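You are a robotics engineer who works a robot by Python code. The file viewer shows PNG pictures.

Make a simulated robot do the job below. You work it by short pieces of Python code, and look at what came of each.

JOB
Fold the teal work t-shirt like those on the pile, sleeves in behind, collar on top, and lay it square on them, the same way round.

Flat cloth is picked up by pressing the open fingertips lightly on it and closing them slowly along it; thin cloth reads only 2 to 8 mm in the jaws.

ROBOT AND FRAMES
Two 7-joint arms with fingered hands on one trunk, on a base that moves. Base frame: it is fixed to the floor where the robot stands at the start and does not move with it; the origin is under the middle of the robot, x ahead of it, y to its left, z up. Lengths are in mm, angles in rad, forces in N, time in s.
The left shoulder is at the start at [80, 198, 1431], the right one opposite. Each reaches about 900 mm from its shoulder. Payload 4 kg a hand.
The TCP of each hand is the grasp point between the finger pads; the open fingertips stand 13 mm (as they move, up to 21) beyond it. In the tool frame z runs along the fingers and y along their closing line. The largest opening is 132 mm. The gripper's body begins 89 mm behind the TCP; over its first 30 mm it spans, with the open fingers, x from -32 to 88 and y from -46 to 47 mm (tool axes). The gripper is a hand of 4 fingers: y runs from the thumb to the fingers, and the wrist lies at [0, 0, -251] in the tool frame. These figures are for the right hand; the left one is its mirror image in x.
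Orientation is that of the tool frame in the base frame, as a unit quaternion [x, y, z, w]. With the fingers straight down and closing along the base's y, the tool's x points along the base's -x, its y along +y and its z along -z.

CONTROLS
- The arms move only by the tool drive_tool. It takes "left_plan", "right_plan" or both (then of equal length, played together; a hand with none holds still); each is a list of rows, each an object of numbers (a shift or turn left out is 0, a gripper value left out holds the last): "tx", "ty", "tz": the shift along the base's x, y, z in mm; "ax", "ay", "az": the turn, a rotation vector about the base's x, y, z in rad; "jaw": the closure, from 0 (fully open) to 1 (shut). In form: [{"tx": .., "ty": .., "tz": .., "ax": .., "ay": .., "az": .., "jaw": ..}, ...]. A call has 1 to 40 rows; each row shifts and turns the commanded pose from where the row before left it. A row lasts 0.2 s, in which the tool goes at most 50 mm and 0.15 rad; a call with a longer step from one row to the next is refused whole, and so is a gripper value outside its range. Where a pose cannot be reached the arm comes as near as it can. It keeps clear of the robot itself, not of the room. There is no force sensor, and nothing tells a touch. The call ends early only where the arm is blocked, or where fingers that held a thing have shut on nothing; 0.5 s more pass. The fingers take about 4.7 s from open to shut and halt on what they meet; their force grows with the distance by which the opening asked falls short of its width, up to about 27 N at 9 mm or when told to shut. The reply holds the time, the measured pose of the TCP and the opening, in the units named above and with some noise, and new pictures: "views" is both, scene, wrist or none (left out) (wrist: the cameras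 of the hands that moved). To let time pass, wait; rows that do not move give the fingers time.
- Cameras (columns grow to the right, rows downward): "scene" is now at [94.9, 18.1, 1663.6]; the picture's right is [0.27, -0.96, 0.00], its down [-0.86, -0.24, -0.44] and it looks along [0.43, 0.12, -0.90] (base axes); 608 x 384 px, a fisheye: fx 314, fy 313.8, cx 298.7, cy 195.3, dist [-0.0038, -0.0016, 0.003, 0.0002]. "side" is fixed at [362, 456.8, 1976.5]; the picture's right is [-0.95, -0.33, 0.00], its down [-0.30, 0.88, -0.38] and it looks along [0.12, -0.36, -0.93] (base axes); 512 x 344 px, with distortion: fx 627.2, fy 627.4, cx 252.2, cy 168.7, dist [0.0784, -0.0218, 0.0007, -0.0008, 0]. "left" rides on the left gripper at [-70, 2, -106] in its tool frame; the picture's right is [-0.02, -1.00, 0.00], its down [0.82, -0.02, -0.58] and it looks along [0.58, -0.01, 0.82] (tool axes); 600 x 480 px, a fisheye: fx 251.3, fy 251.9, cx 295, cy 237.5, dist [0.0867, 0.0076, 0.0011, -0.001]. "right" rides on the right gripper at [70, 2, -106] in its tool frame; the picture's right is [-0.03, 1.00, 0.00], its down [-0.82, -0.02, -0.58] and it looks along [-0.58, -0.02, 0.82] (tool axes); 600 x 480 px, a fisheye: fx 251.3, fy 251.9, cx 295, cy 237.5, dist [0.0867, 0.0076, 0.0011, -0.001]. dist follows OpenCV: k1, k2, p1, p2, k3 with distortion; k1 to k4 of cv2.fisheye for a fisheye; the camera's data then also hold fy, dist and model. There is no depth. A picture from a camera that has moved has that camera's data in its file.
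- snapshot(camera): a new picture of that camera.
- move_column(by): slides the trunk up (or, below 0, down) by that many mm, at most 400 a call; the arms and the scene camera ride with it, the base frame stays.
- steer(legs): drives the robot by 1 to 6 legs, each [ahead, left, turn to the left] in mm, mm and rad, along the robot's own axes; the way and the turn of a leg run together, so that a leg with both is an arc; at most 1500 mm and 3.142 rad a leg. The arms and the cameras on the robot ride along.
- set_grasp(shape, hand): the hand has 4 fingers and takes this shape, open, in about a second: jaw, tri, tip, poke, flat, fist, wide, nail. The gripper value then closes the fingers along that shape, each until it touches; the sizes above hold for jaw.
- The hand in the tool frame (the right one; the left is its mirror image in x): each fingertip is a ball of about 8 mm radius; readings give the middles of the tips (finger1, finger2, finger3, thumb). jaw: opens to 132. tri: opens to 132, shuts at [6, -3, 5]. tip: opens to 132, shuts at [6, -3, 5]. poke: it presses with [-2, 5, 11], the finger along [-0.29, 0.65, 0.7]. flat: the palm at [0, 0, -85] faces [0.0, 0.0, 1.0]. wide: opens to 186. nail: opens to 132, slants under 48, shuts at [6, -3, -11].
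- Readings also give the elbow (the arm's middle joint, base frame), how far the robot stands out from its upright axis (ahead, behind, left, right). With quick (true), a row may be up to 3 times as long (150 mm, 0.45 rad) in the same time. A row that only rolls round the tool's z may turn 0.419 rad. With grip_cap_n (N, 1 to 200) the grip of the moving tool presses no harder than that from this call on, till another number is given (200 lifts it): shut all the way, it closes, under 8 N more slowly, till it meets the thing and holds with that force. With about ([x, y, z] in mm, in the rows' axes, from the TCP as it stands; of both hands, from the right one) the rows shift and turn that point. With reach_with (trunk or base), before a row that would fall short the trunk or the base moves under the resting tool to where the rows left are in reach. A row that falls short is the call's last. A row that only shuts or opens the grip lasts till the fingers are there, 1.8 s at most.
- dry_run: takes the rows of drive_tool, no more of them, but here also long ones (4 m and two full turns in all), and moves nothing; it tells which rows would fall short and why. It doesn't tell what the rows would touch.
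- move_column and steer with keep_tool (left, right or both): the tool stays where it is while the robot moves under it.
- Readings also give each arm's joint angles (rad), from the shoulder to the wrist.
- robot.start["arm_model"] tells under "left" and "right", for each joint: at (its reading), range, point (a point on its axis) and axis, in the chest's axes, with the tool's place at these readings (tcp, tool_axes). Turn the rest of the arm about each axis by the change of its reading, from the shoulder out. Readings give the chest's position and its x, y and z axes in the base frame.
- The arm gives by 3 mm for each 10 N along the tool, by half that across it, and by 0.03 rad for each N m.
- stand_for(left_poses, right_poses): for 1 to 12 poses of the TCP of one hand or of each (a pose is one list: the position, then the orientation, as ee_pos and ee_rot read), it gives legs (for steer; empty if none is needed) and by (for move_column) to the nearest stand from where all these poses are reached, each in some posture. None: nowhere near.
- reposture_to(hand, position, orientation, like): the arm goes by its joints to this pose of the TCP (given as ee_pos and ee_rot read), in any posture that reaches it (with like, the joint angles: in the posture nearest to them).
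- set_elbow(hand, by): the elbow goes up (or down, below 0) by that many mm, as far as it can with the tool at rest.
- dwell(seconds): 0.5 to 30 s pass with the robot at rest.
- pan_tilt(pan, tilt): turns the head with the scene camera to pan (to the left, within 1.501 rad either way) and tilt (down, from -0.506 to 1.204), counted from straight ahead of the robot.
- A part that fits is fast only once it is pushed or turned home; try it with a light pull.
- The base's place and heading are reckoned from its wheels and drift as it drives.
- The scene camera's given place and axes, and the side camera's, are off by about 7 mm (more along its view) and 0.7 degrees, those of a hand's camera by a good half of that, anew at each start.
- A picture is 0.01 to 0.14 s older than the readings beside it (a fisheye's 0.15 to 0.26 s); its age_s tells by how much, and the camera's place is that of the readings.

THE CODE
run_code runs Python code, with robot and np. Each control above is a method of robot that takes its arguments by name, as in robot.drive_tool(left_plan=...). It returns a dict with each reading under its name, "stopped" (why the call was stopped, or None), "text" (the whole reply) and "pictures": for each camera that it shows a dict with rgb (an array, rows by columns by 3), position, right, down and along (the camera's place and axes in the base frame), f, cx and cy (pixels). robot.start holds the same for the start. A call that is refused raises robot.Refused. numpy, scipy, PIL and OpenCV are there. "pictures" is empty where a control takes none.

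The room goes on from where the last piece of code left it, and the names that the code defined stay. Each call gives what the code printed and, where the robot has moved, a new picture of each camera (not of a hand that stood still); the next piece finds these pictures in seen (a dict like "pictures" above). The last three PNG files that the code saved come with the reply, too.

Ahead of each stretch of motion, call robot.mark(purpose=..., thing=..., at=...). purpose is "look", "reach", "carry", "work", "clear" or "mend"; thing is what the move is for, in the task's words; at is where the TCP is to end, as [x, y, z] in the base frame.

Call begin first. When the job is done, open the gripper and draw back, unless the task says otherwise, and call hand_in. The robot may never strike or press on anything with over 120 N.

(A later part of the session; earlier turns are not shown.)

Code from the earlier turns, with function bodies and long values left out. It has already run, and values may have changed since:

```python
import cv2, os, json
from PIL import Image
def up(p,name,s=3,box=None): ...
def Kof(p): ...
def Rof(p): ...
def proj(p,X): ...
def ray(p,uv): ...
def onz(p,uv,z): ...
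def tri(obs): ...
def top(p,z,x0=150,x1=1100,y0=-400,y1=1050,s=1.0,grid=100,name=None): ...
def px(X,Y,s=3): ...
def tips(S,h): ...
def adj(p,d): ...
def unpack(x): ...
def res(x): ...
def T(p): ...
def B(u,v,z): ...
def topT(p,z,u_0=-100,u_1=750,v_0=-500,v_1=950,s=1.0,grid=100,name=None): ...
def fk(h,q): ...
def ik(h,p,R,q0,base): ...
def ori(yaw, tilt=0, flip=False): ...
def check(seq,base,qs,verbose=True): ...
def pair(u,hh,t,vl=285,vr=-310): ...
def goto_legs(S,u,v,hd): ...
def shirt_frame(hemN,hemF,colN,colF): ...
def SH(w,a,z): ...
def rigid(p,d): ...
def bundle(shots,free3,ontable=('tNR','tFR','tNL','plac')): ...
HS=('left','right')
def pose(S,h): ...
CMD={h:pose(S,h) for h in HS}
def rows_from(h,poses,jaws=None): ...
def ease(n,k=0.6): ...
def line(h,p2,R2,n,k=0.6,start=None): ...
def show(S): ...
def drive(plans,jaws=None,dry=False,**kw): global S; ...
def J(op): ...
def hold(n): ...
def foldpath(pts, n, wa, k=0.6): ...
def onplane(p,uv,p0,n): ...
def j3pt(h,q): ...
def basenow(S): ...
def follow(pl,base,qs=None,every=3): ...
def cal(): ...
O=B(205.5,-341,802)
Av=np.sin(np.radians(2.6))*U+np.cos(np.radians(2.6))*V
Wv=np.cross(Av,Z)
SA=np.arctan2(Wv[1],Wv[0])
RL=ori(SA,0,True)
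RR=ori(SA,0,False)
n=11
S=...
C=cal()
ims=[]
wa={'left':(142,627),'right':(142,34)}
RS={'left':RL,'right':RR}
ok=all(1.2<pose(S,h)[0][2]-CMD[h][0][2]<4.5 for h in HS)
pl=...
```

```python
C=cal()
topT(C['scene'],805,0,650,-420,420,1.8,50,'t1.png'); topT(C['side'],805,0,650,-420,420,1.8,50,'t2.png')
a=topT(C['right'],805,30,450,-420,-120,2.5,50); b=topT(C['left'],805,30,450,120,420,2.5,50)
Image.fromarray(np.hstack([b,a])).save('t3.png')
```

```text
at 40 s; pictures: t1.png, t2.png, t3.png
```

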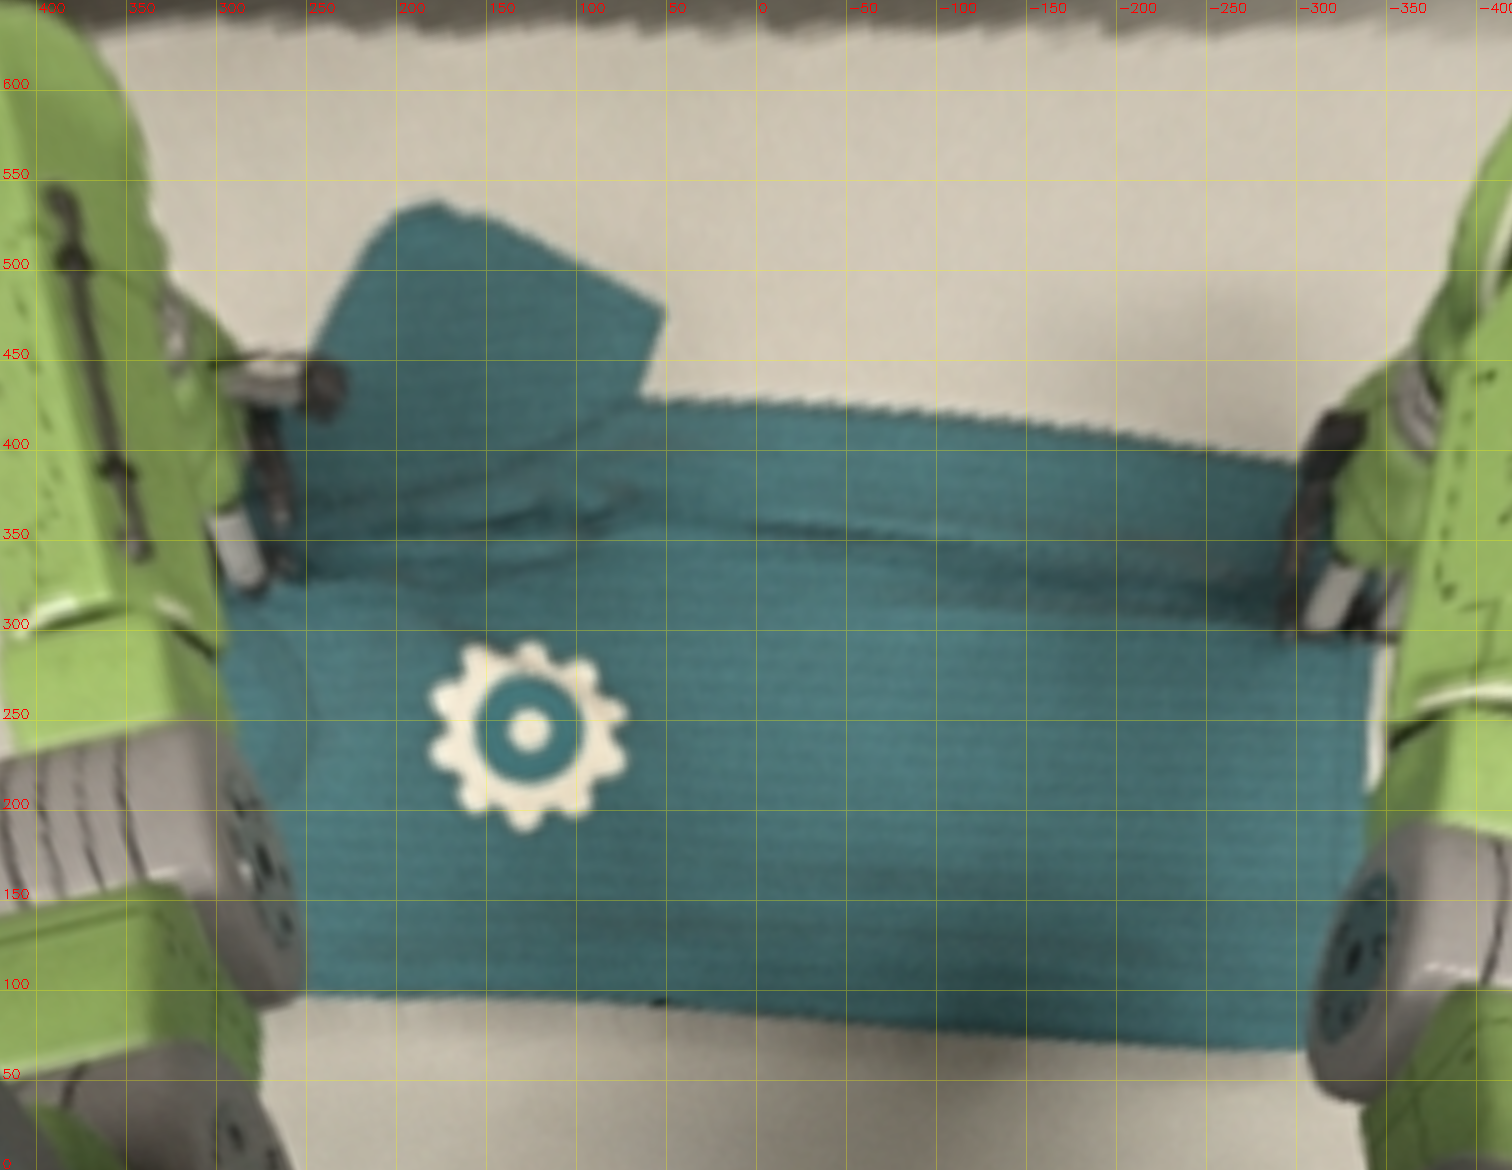

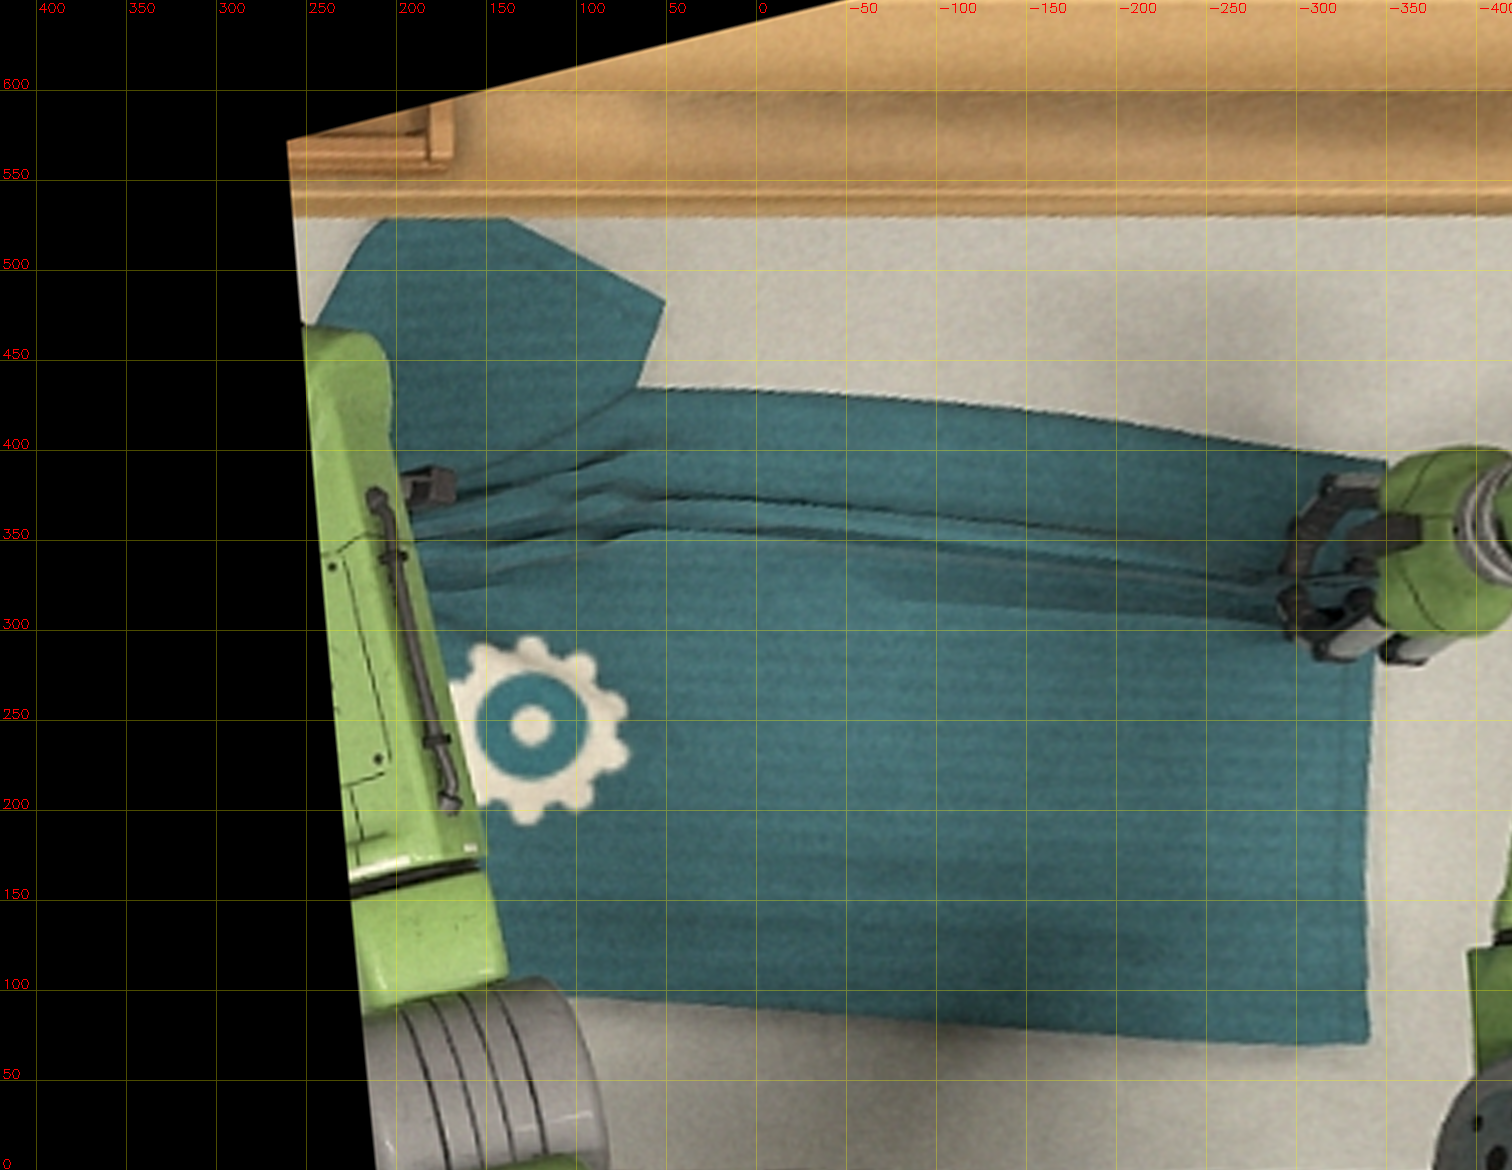

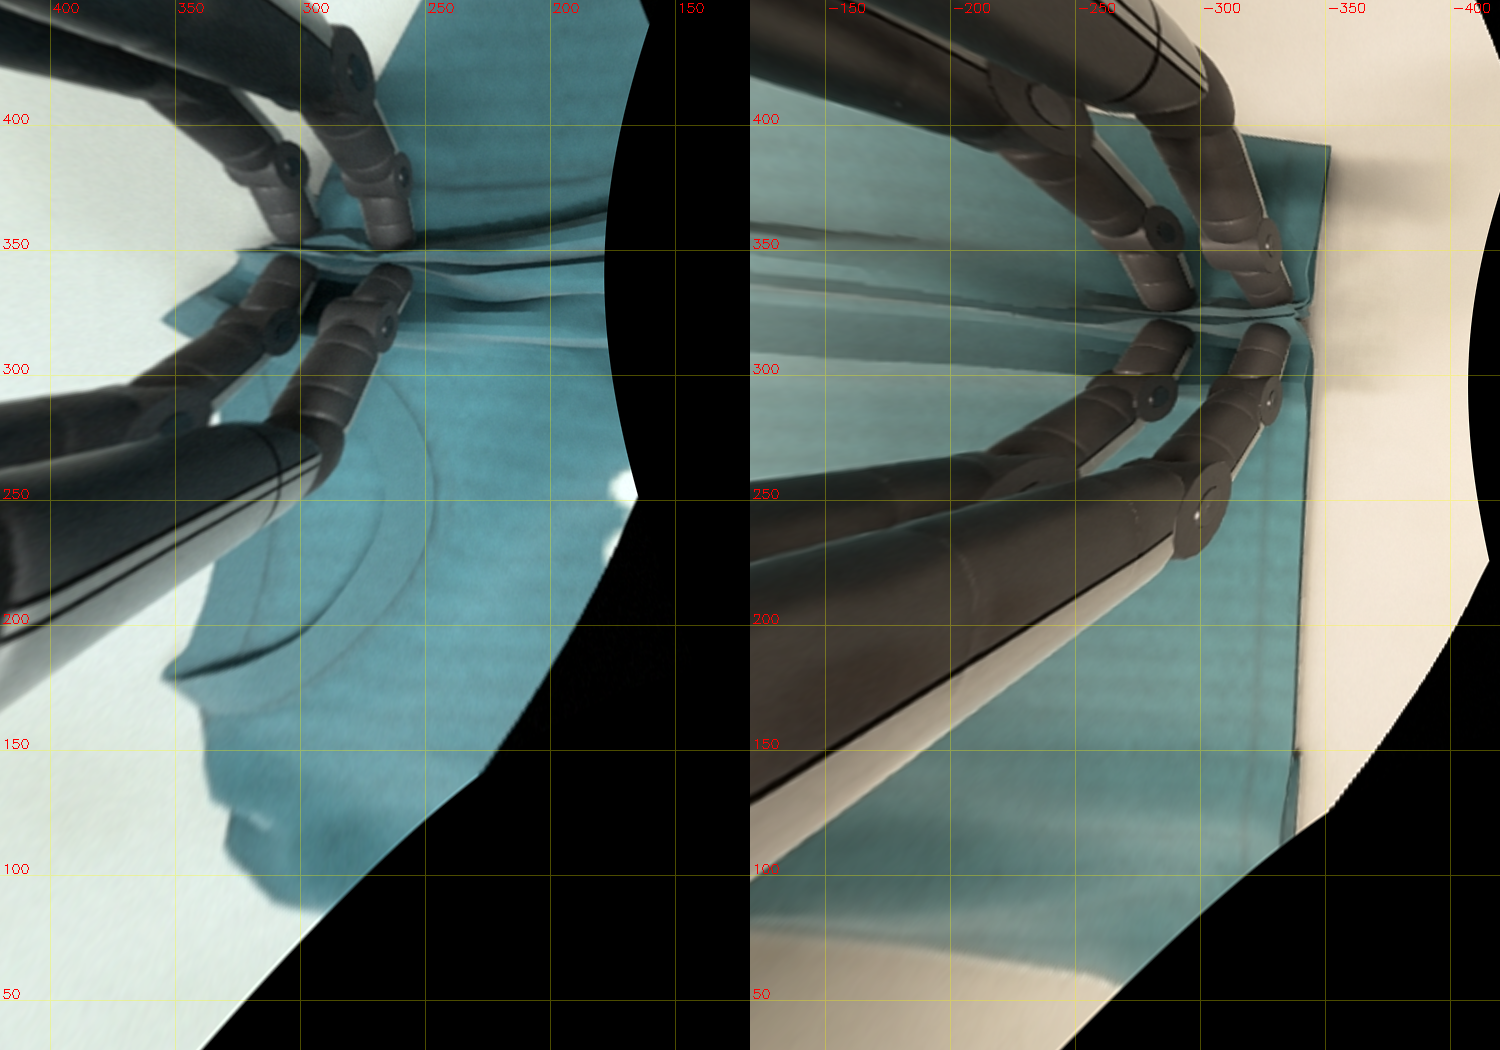

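```python
pl=foldpath([(-29,812.8,0,0),(-45,845,0.0,0.5),(-103,935,.04,1.5),(-150,1018,.12,1.5)],17,wa)
robot.mark(purpose='work',thing='teal work t-shirt, far side and sleeve folded behind',at=SH(142-228,627,1018).round().tolist())
drive(pl)
if not S['stopped']:
    S=robot.steer(legs=[[-78,0,0]])
    for h in HS: CMD[h]=pose(S,h)
    show(S); print(S['robot x, y, heading'],S['chest position'])
    for h in HS: d=pose(S,h)[0]-O; print(h,round(d@Wv,1),round(d@Av,1))
```

```text
t 44.4 stopped None
left T [ 226.4  286.7 1017.5] err [ 0.5 -0.4 -0.5] rot [-0.006  0.003 -0.004] open 14.6 tips [[-18.0, 7.2, 2.4], [18.0, 7.8, 2.6], [18.8, -8.5, 2.0], [-17.4, -9.5, 1.4]] q [0.396, -0.52, 1.265, 1.354, 1.162, -2.651, 0.731]
right T [ 199.6 -308.6 1017.8] err [ 0.7 -0.3 -0.2] rot [ 0.004 -0.     0.003] open 13.9 tips [[18.1, 6.6, 1.1], [-18.3, 7.8, 2.0], [-18.3, -8.7, 1.8], [18.6, -9.8, 3.1]] q [0.229, -0.63, 1.323, 1.4, 2.114, 2.597, -1.278]
t 46.1 stopped None
left T [ 145.1  290.  1019.9] err [0. 0. 0.] rot [0. 0. 0.] open 14.6 tips [[-18.0, 7.2, 2.4], [18.0, 7.8, 2.6], [18.8, -8.5, 2.0], [-17.4, -9.5, 1.4]] q [0.396, -0.527, 1.264, 1.365, 1.157, -2.649, 0.73]
right T [ 118.8 -304.8 1020.3] err [0. 0. 0.] rot [0. 0. 0.] open 13.9 tips [[18.1, 6.6, 1.1], [-18.3, 7.8, 2.0], [-18.3, -8.7, 1.8], [18.6, -9.8, 3.1]] q [0.229, -0.634, 1.326, 1.398, 2.11, 2.601, -1.281]
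[61.5, -4.4, 0.195] [56.3, -4.4, 1389.5]
left -89.0 627.6
right -88.3 32.3
at 46 s; pictures: scene, right, left, side
```

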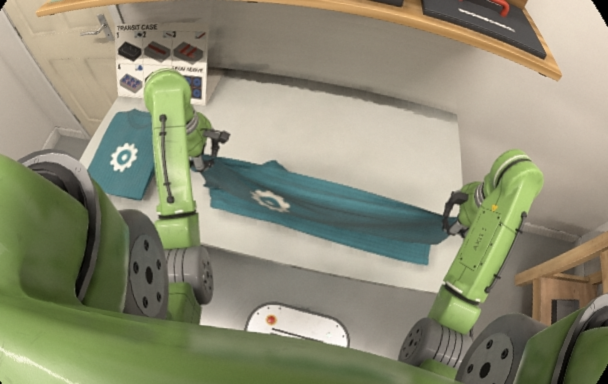

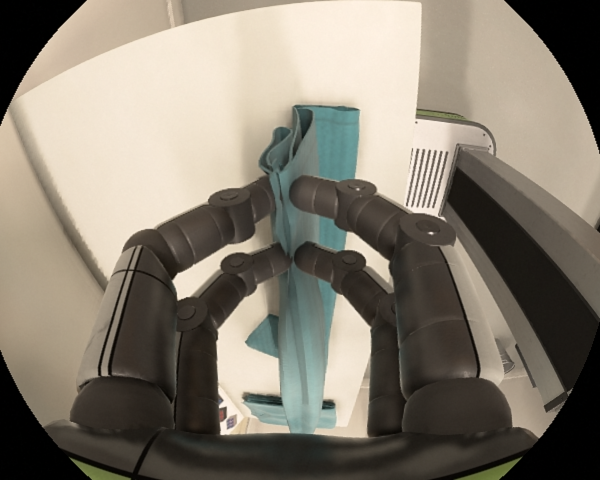

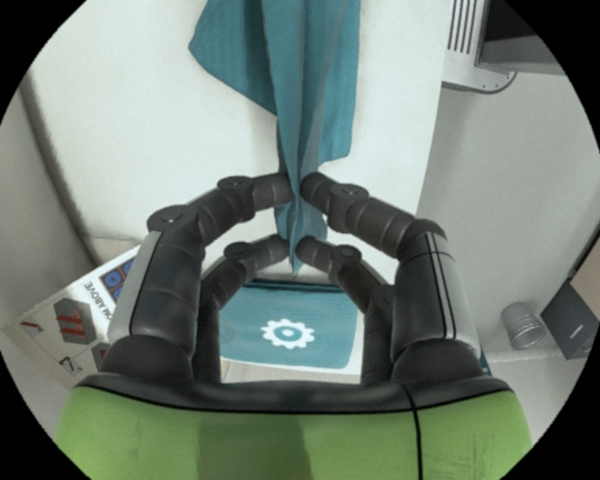

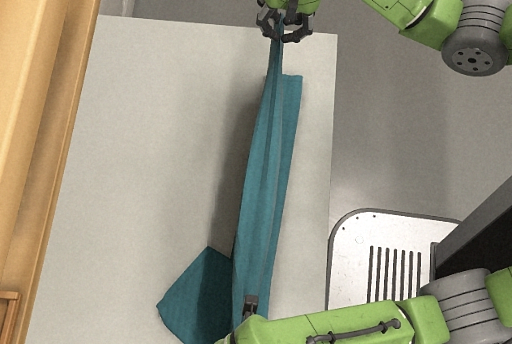

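```python
P5=dict(seen); S5=S; C=cal()
up(seen['right'],'r.png',4,(200,80,420,450)); up(seen['left'],'l.png',4,(160,0,420,400)); up(seen['side'],'s.png',4,(130,20,350,344))
```

```text
at 46 s; pictures: r.png, l.png, s.png
```

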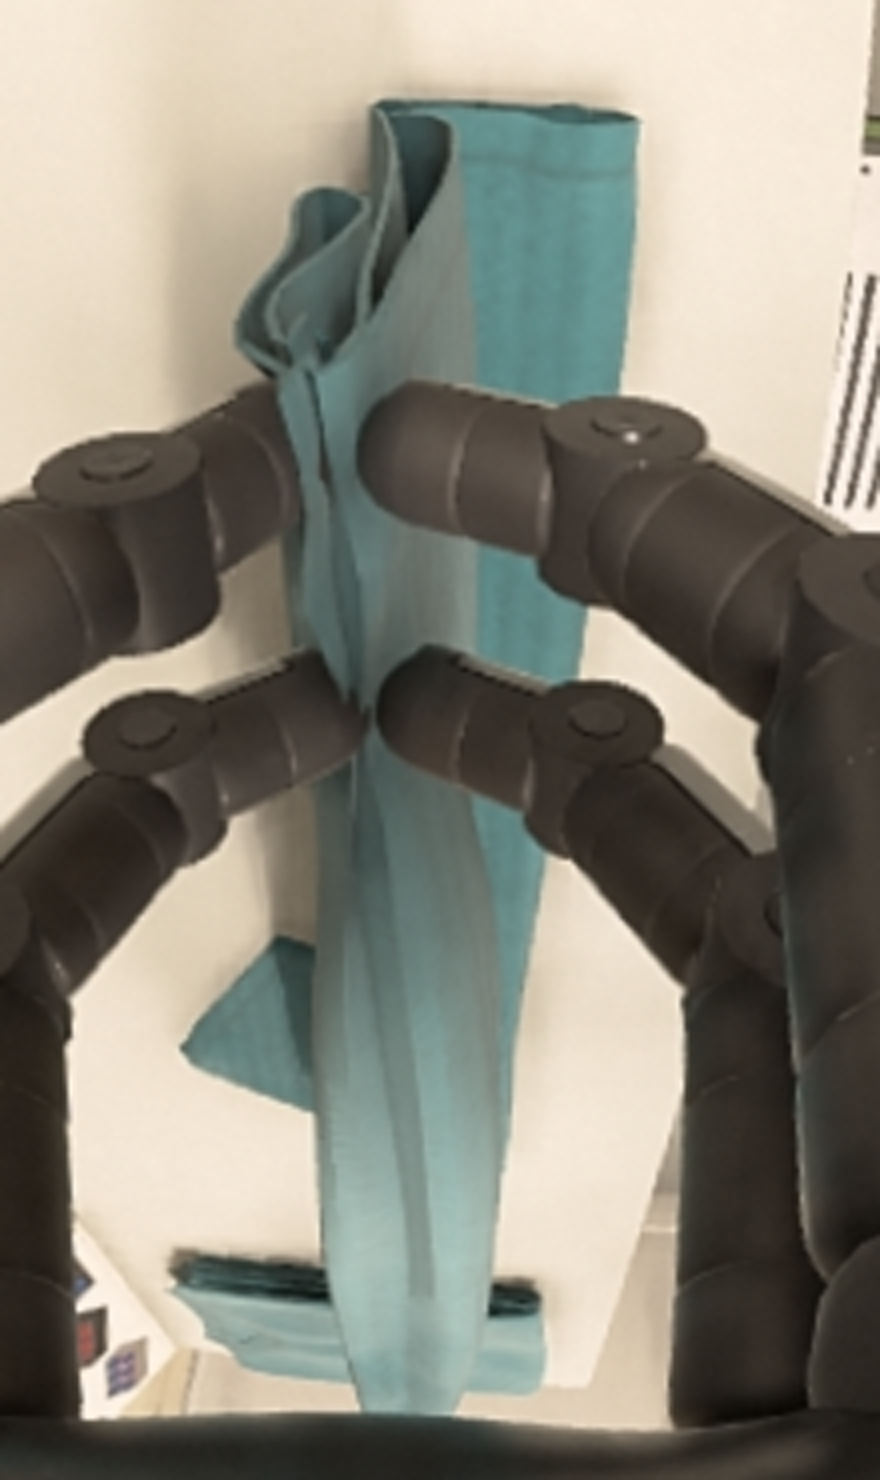

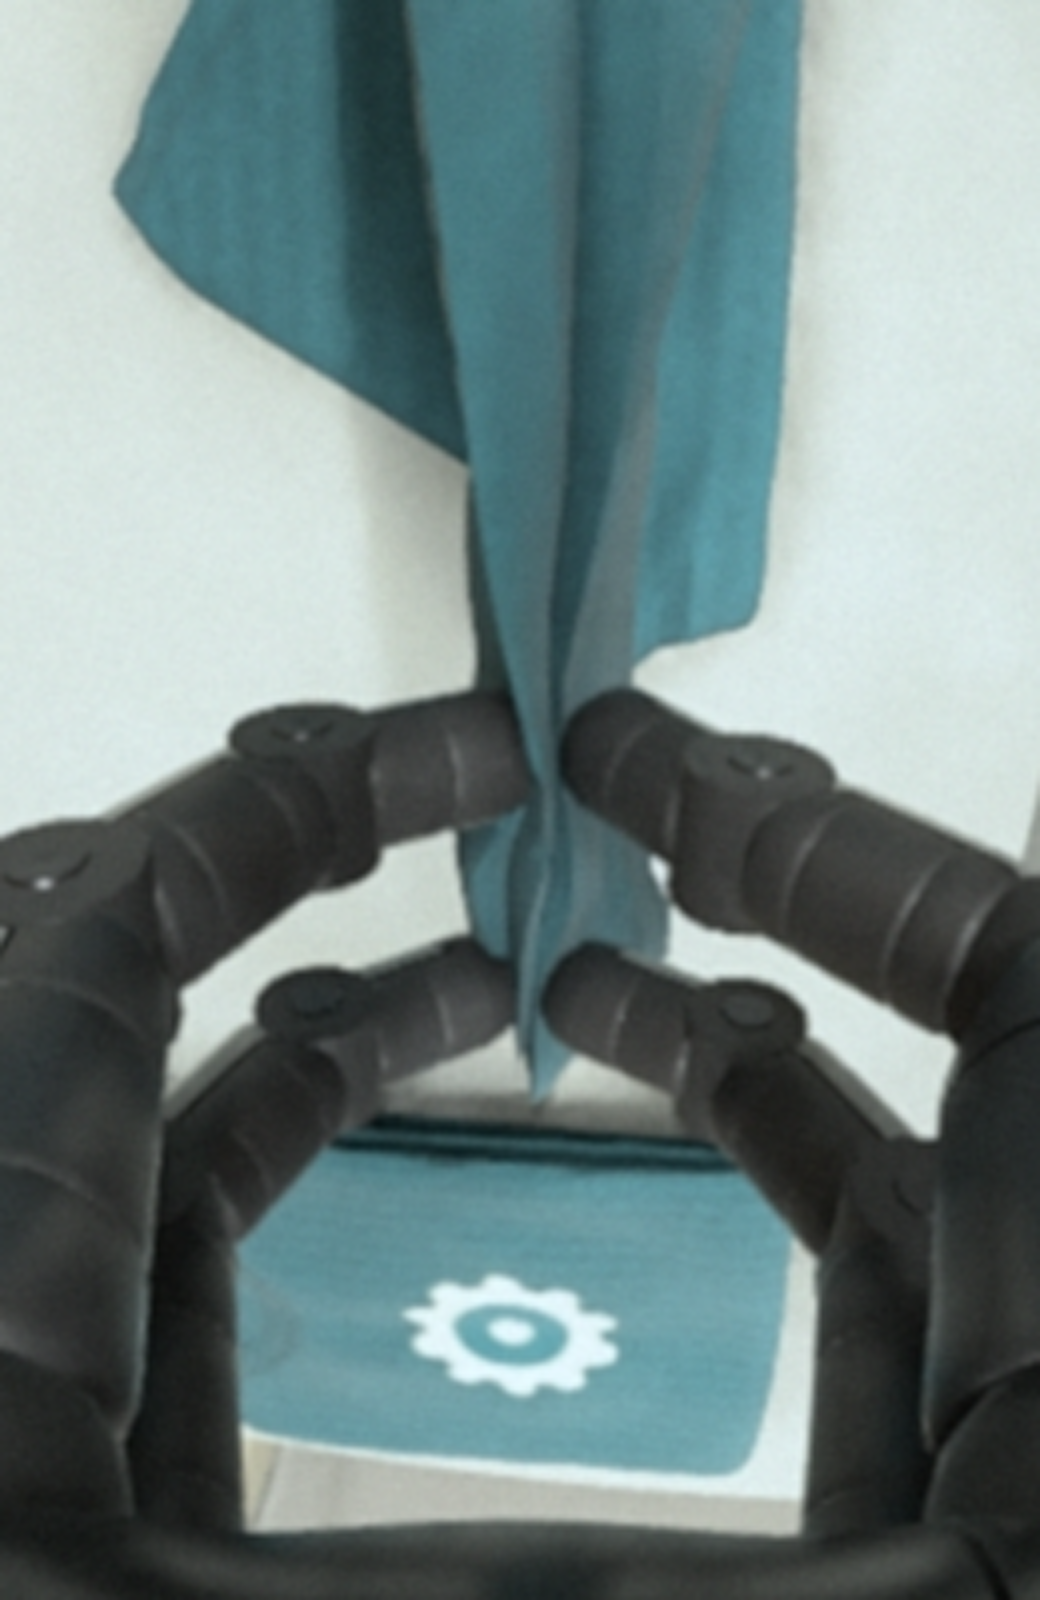

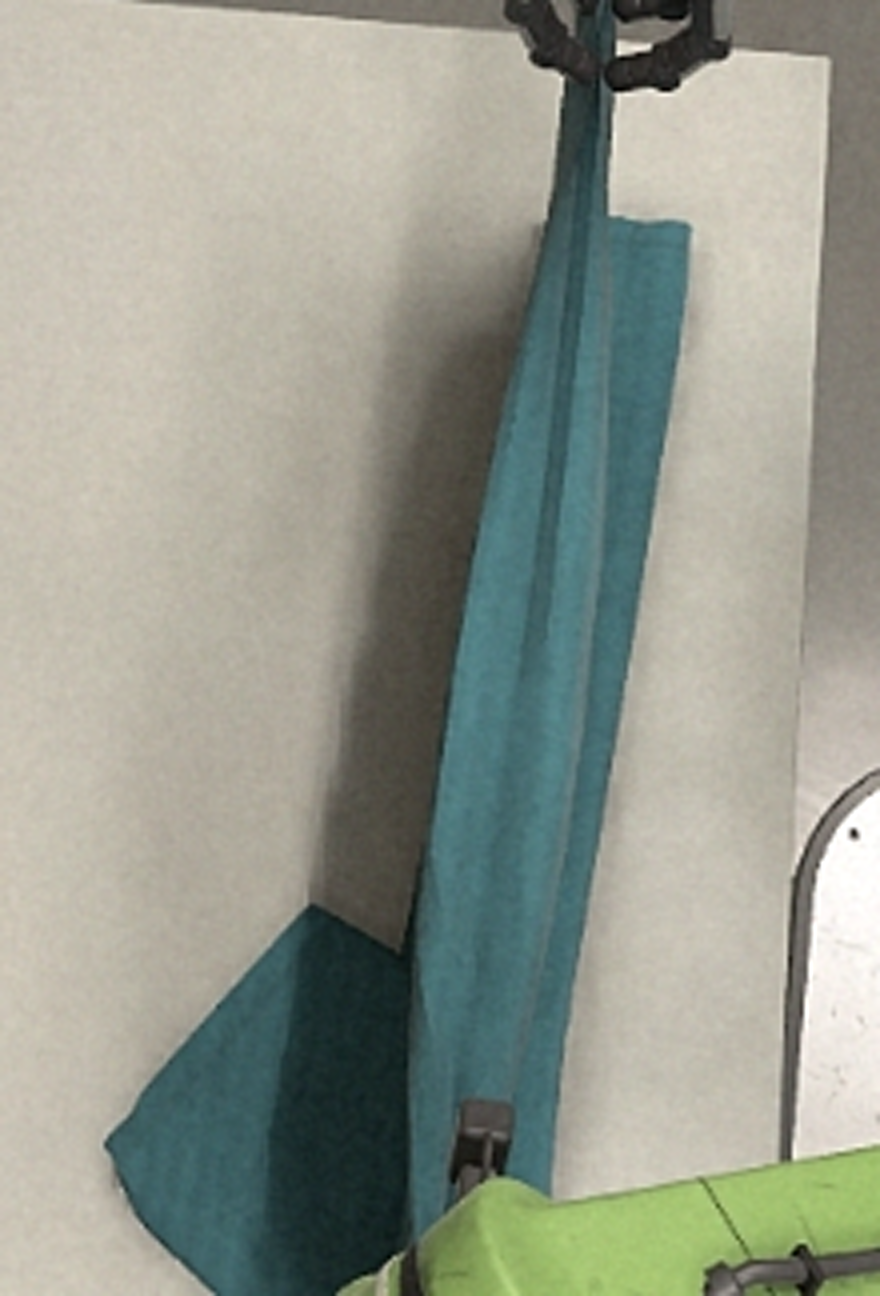

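```python
for nm,c,uv in [('tip','side',(156.5,306)),('corner','side',(208,246)),('pit','side',(230,258)),('tip','left',(188.5,47)),('sh','left',(277,116)),('hem near fold','right',(359,110)),('hem bend','right',(293,106))]:
    print(nm,c,T(onz(C[c],uv,803)).round())
up(seen['scene'],'s.png',6,(180,120,470,280))
im=C['left']['rgb'].astype(float); up(np.clip((im/255)**0.6*330-60,0,255).astype(np.uint8),'l.png',7,(220,0,380,200))
im=C['side']['rgb'].astype(float); up(np.clip((im/255)**0.6*400-60,0,255).astype(np.uint8),'r.png',8,(150,200,300,344))
```

```text
tip side [306. 172. 803.]
corner side [225.  51. 803.]
pit side [180.  71. 803.]
tip left [307. 171. 803.]
sh left [199. 267. 803.]
hem near fold right [  71. -331.  803.]
hem bend right [ 149. -338.  803.]
at 46 s; pictures: s.png, l.png, r.png
```

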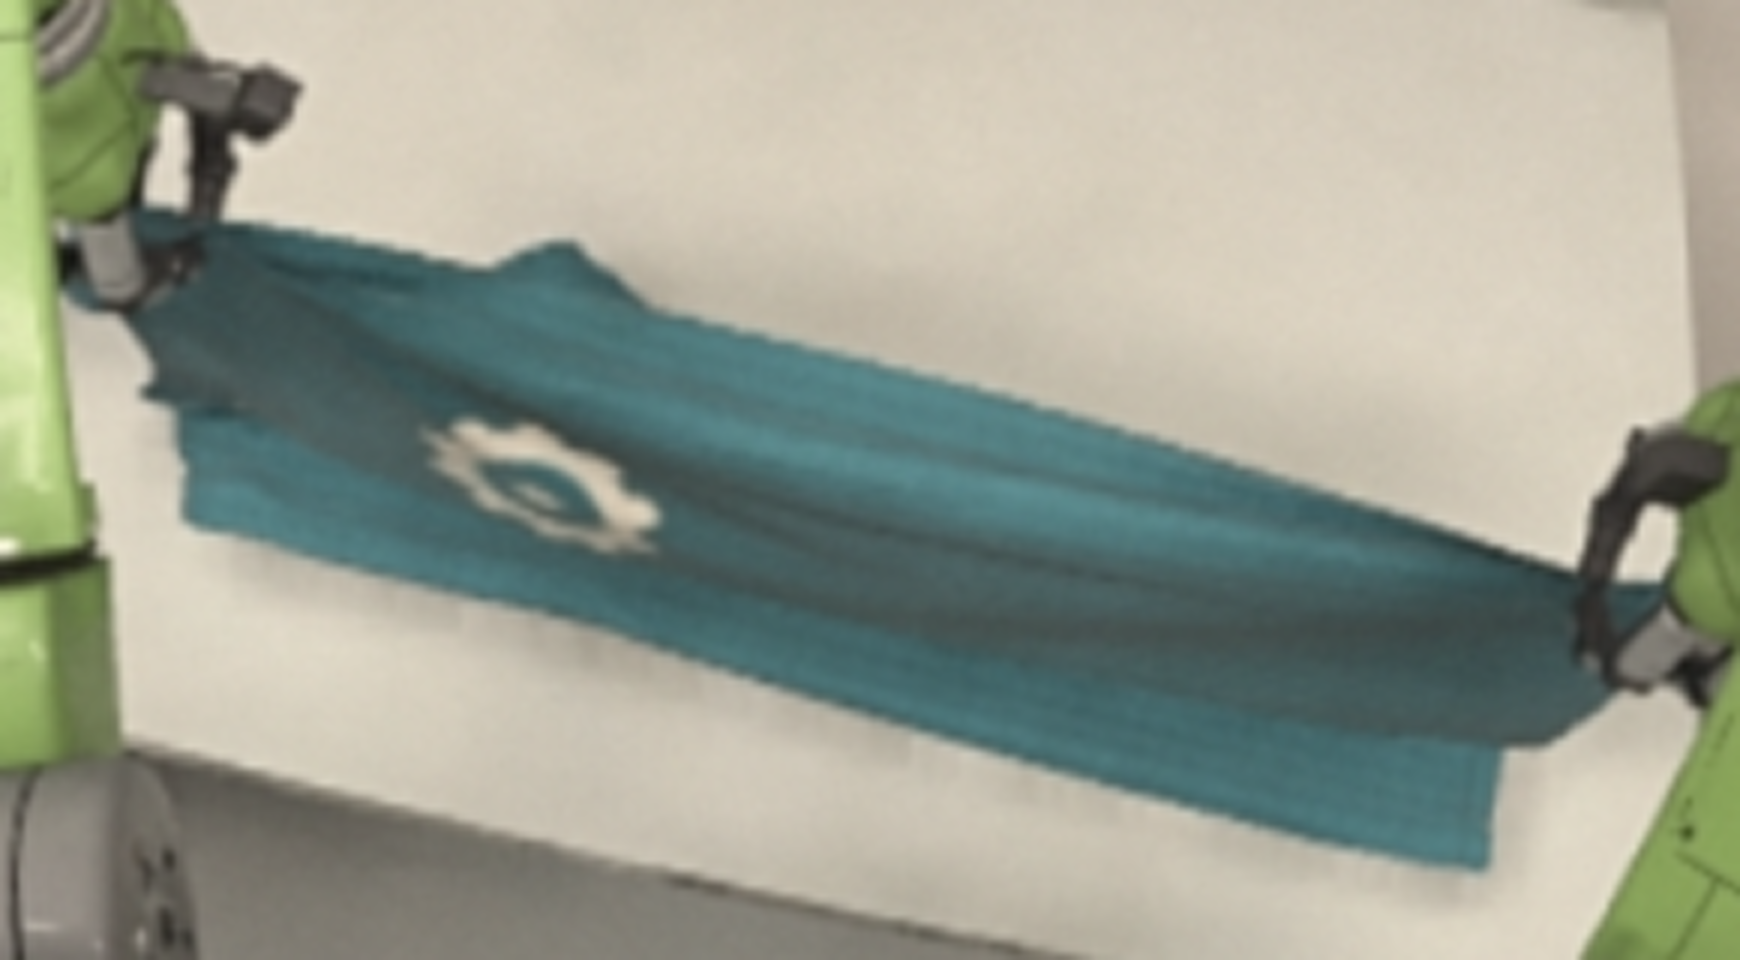

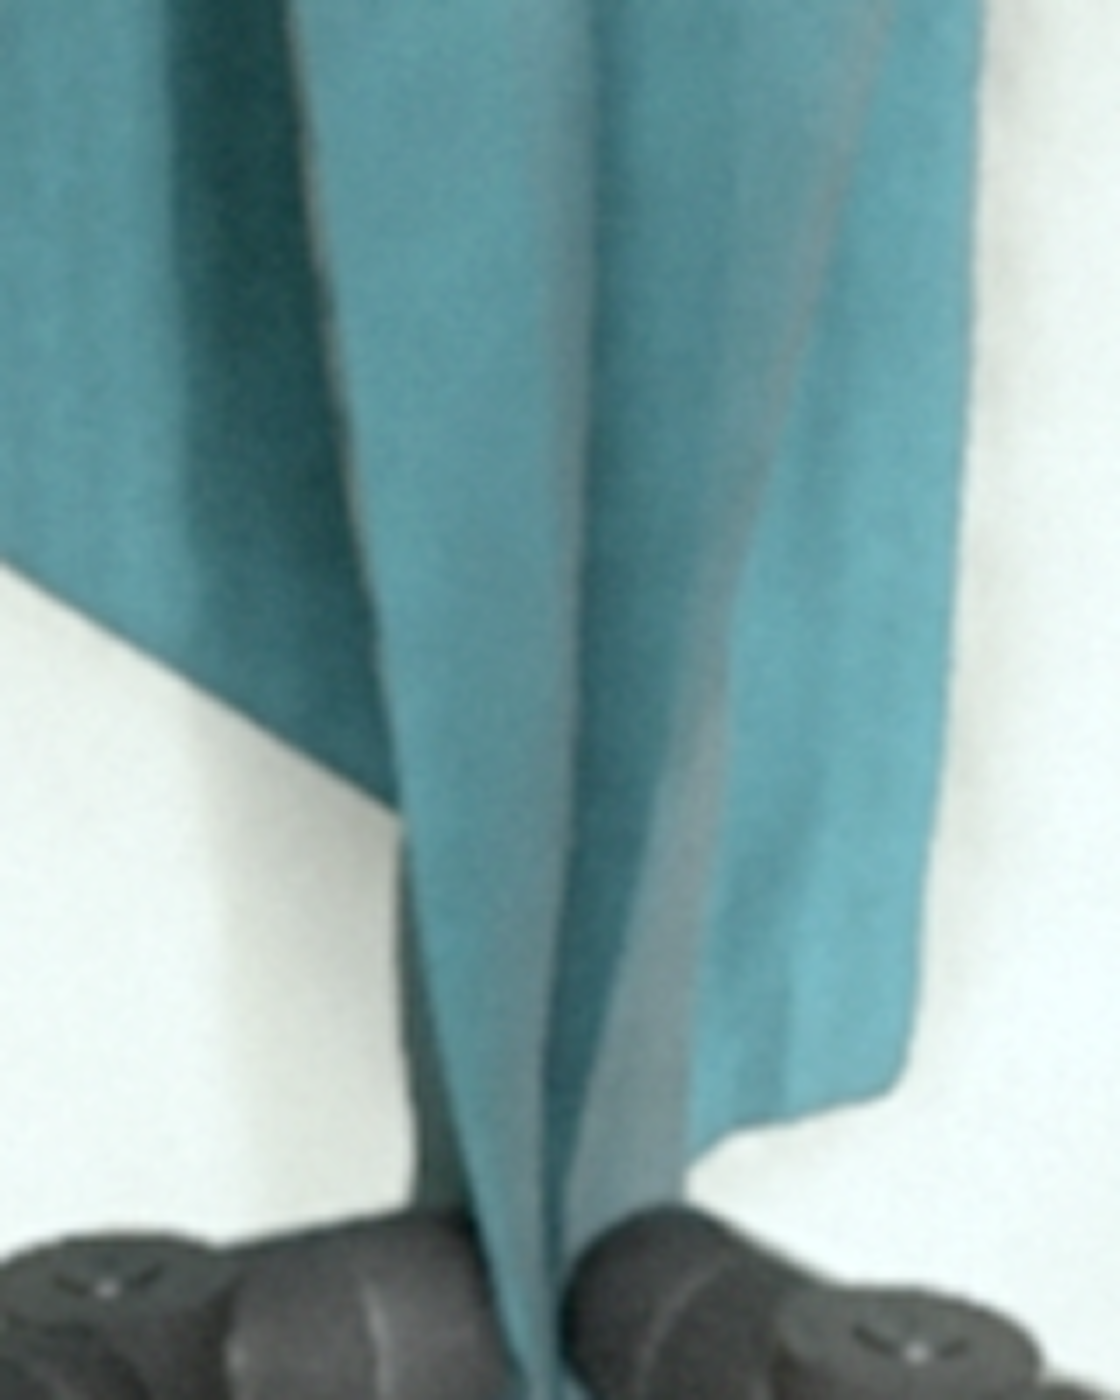

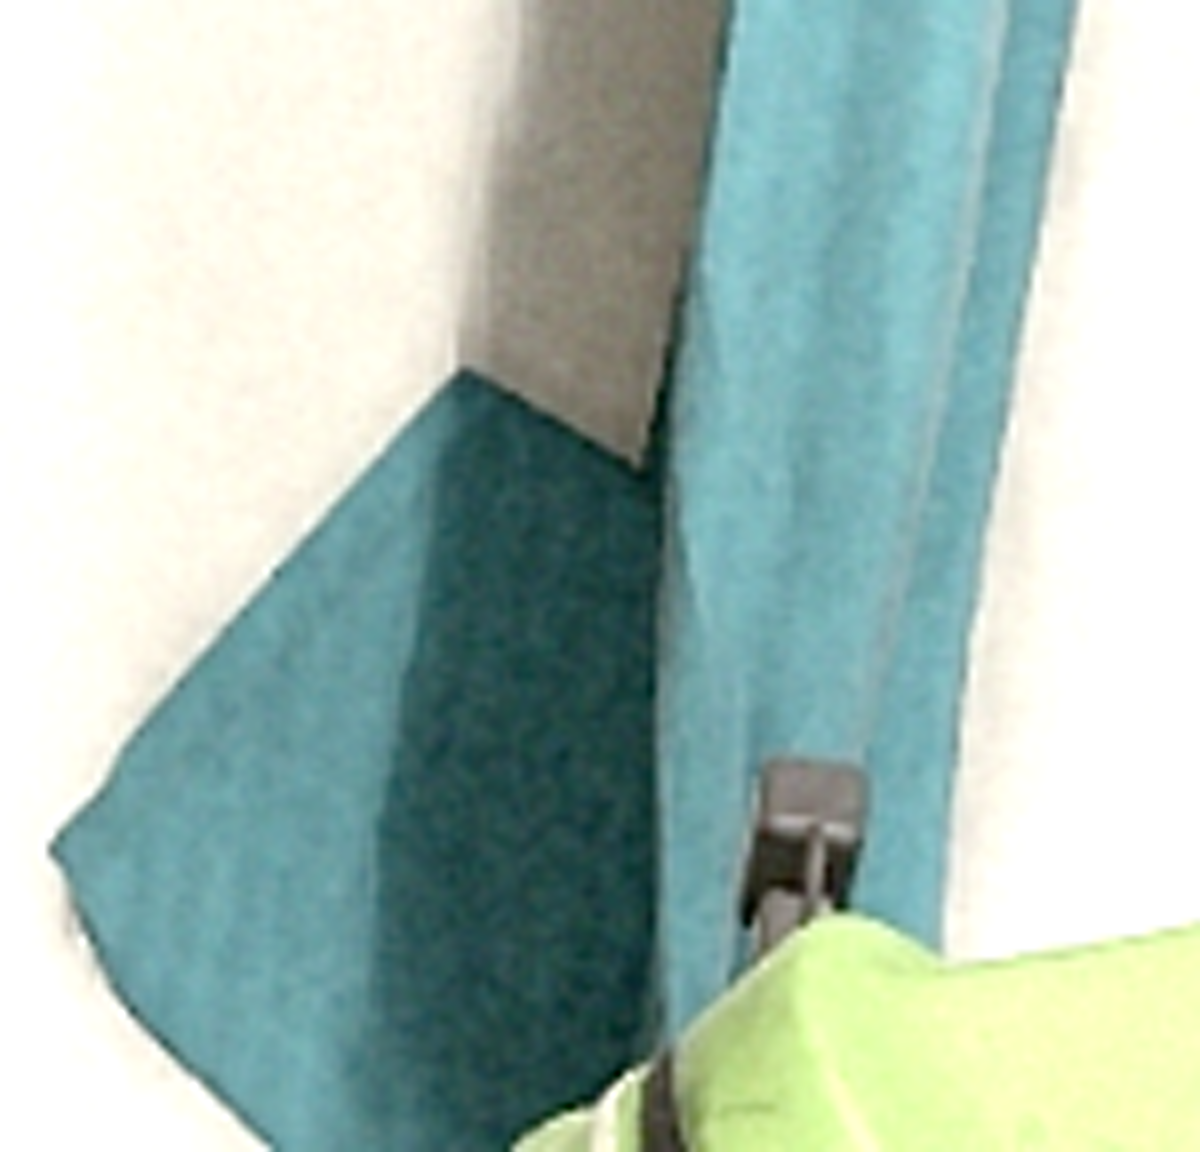

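```python
wa={'left':(142,626.5),'right':(142,33.5)}
pl=foldpath([(-231,1020,.12,1.2),(-224,1030,.11,1.5),(-204,1014,.09,1.5),(-160,955,.04,1.5),(-105,885,0,1.5),(-60,845,0,1.5),(-18,823,0,1.5)],26,wa,0.5)
r=drive(pl,dry=True); _=follow(pl,basenow(S),every=13)
```

```text
left hand would fall short: row 26 (row 26: the arm is stretched; short by 4.0 mm and 0.0 rad; the last pose is in reach with the trunk moved by -150.0 mm; with reach_with the robot looks for a place from which the rows are in reach)
left fingertips at the last pose, as now bent (base frame): [[631.0, 422.0, 819.0], [626.0, 458.0, 818.0], [608.0, 454.0, 819.0], [614.0, 419.0, 819.0]]
right fingertips at the last pose, as now bent (base frame): [[731.0, -165.0, 820.0], [723.0, -130.0, 819.0], [739.0, -127.0, 819.0], [747.0, -162.0, 818.0]]
l 12 [242. 286. 921.] e0 0.00 [ 0.29  0.03  0.77  1.03  0.83 -2.28  0.54] [  83.  199. -168.] [ 223.  240. -259.]
l 25 [358. 281. 823.] e3 0.01 [ 0.23  1.06 -0.21  0.33  0.39 -1.39  0.16] [222. 230. -81.] [ 368.  264. -165.]
r 12 [ 214. -309.  921.] e0 0.00 [ 0.17 -0.06  0.86  1.03  2.32  2.28 -0.99] [  69. -196. -168.] [ 213. -220. -259.]
r 25 [ 331. -315.  823.] e0 0.00 [ 0.13  0.85  0.03  0.4   2.7   1.51 -0.57] [ 204. -214. -111.] [ 354. -234. -191.]
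at 49 s; pictures: scene, side
```

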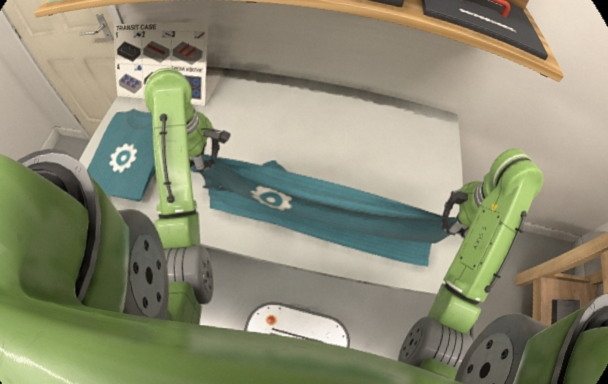

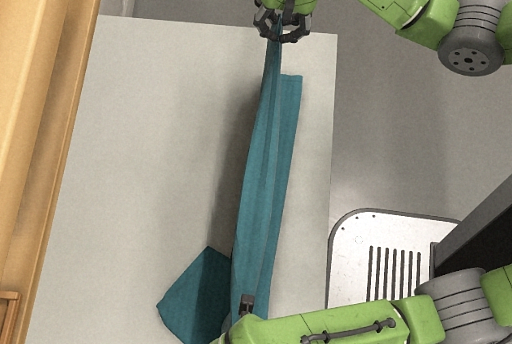

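```python
pl=foldpath([(-231,1020,.12,1.2),(-224,1030,.11,1.5),(-204,1014,.09,1.5),(-160,958,.04,1.5),(-135,925,0.0,1.5)],15,wa,0.6)
robot.mark(purpose='work',thing='teal work t-shirt, far side and sleeve folded behind',at=SH(142-18,626.5,823).round().tolist())
drive(pl)
if not S['stopped']:
    S=robot.steer(legs=[[80,0,0]],keep_tool='both'); show(S); print(S['robot x, y, heading'],S['chest position'])
```

```text
t 52.0 stopped None
left T [246.2 285.8 922.6] err [ 5.1  1.  -2.4] rot [0.001 0.004 0.002] open 13.9 tips [[-18.1, 5.4, 1.8], [18.0, 7.8, 2.6], [18.8, -8.5, 2.0], [-18.4, -9.6, 2.3]] q [0.286, -0.021, 0.904, 0.911, 0.806, -2.251, 0.524]
right T [ 219.4 -309.6  922.7] err [ 5.3  1.1 -2.3] rot [0.003 0.    0.002] open 13.9 tips [[18.2, 7.0, 2.2], [-18.3, 7.8, 2.0], [-18.3, -8.7, 1.8], [18.6, -9.8, 3.1]] q [0.166, -0.082, 0.92, 0.977, 2.318, 2.278, -0.991]
t 54.4 stopped None
left T [241.1 284.9 923.3] err [ 0.4 -1.1 -1.7] rot [0.001 0.004 0.001] open 13.9 tips [[-18.1, 5.4, 1.8], [18.0, 7.8, 2.6], [18.8, -8.5, 2.0], [-18.4, -9.6, 2.3]] q [0.344, -0.374, 1.075, 1.14, 0.86, -2.334, 0.518]
right T [ 213.  -309.9  923. ] err [-0.8 -0.7 -2. ] rot [-0.002  0.007  0.001] open 13.9 tips [[18.2, 7.0, 2.2], [-18.3, 7.8, 2.0], [-18.3, -8.7, 1.8], [18.6, -9.8, 3.1]] q [0.199, -0.428, 1.072, 1.208, 2.257, 2.361, -1.082]
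[132.9, 9.3, 0.195] [136.9, 11.7, 1390.2]
at 54 s; pictures: scene, right, left, side
```

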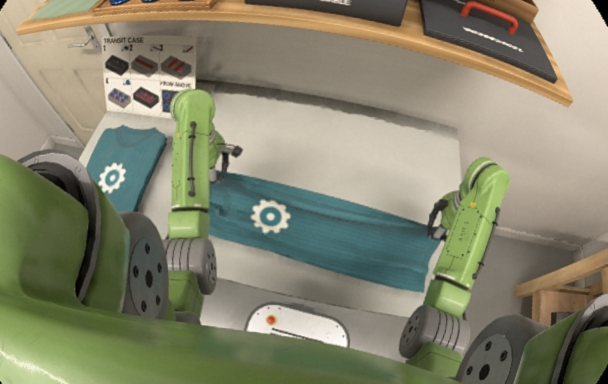

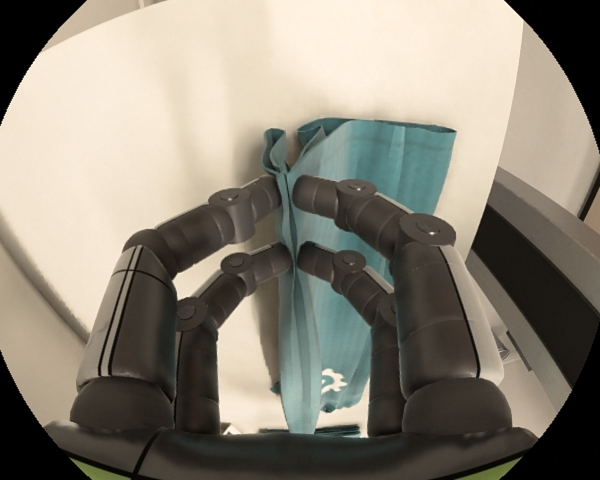

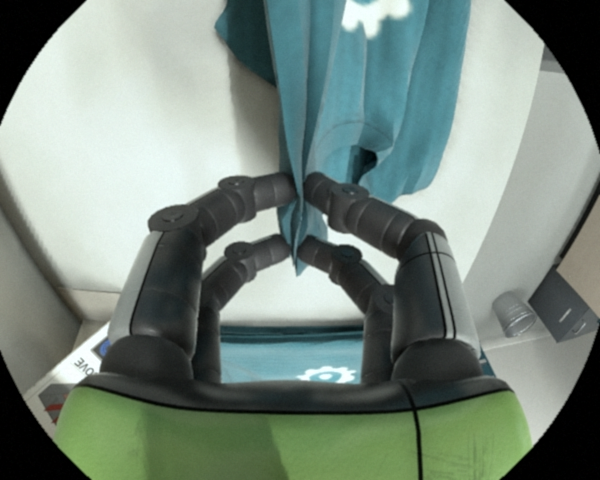

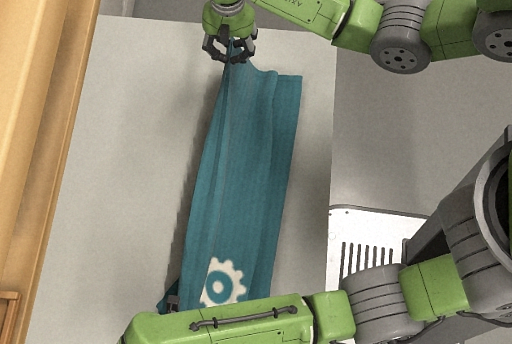

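```python
for h in HS: CMD[h]=(pose(S,h)[0],CMD[h][1])
pl=foldpath([(-135,923,0,1.5),(-104,885,-.05,1.5),(-60,846,-.09,1.5),(-18,823,-.10,1.5)],14,wa,0.6)
drive(pl)
```

```text
t 58.3 stopped None
left T [358.7 281.  822.4] err [ 0.7  0.5 -0.6] rot [0.002 0.001 0.001] open 13.9 tips [[-18.1, 5.4, 1.8], [18.0, 7.8, 2.6], [17.8, -8.1, 3.2], [-18.4, -9.6, 2.3]] q [0.255, 0.4, 0.457, 0.572, 0.557, -1.847, 0.332]
right T [ 331.6 -314.4  822.8] err [ 0.7  0.5 -0.2] rot [0.    0.008 0.002] open 13.9 tips [[18.2, 7.0, 2.2], [-18.3, 7.8, 2.0], [-18.3, -8.7, 1.8], [18.6, -9.8, 3.1]] q [0.143, 0.351, 0.456, 0.66, 2.513, 1.909, -0.759]
at 58 s; pictures: scene, right, left, side
```

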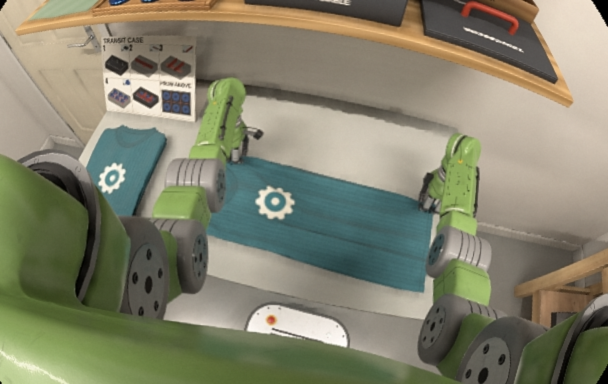

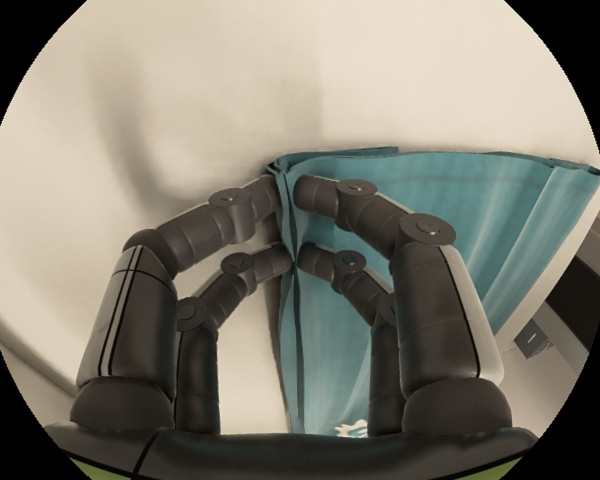

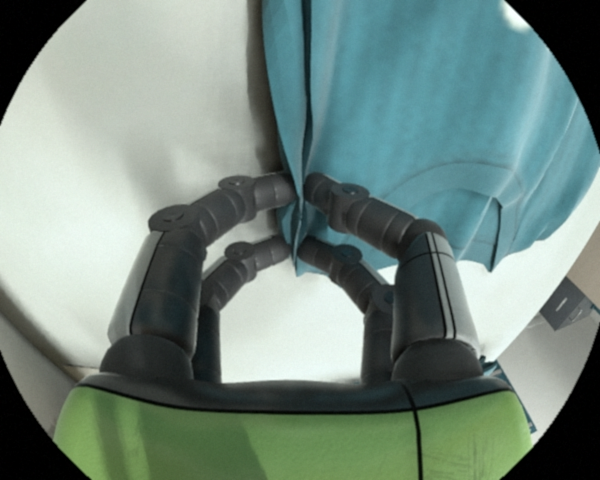

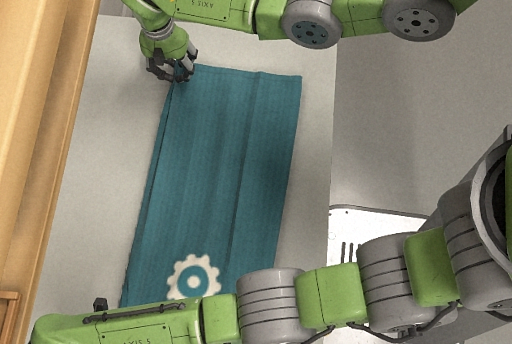

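```python
C=cal()
topT(C['scene'],807,0,480,-420,420,1.8,50,'t1.png'); topT(C['side'],807,0,480,-420,420,1.8,50,'t2.png')
a=topT(C['right'],805,30,450,-420,-120,2.5,50); b=topT(C['left'],807,30,450,120,420,2.5,50)
Image.fromarray(np.hstack([b,a])).save('t3.png')
```

```text
at 58 s; pictures: t1.png, t2.png, t3.png
```

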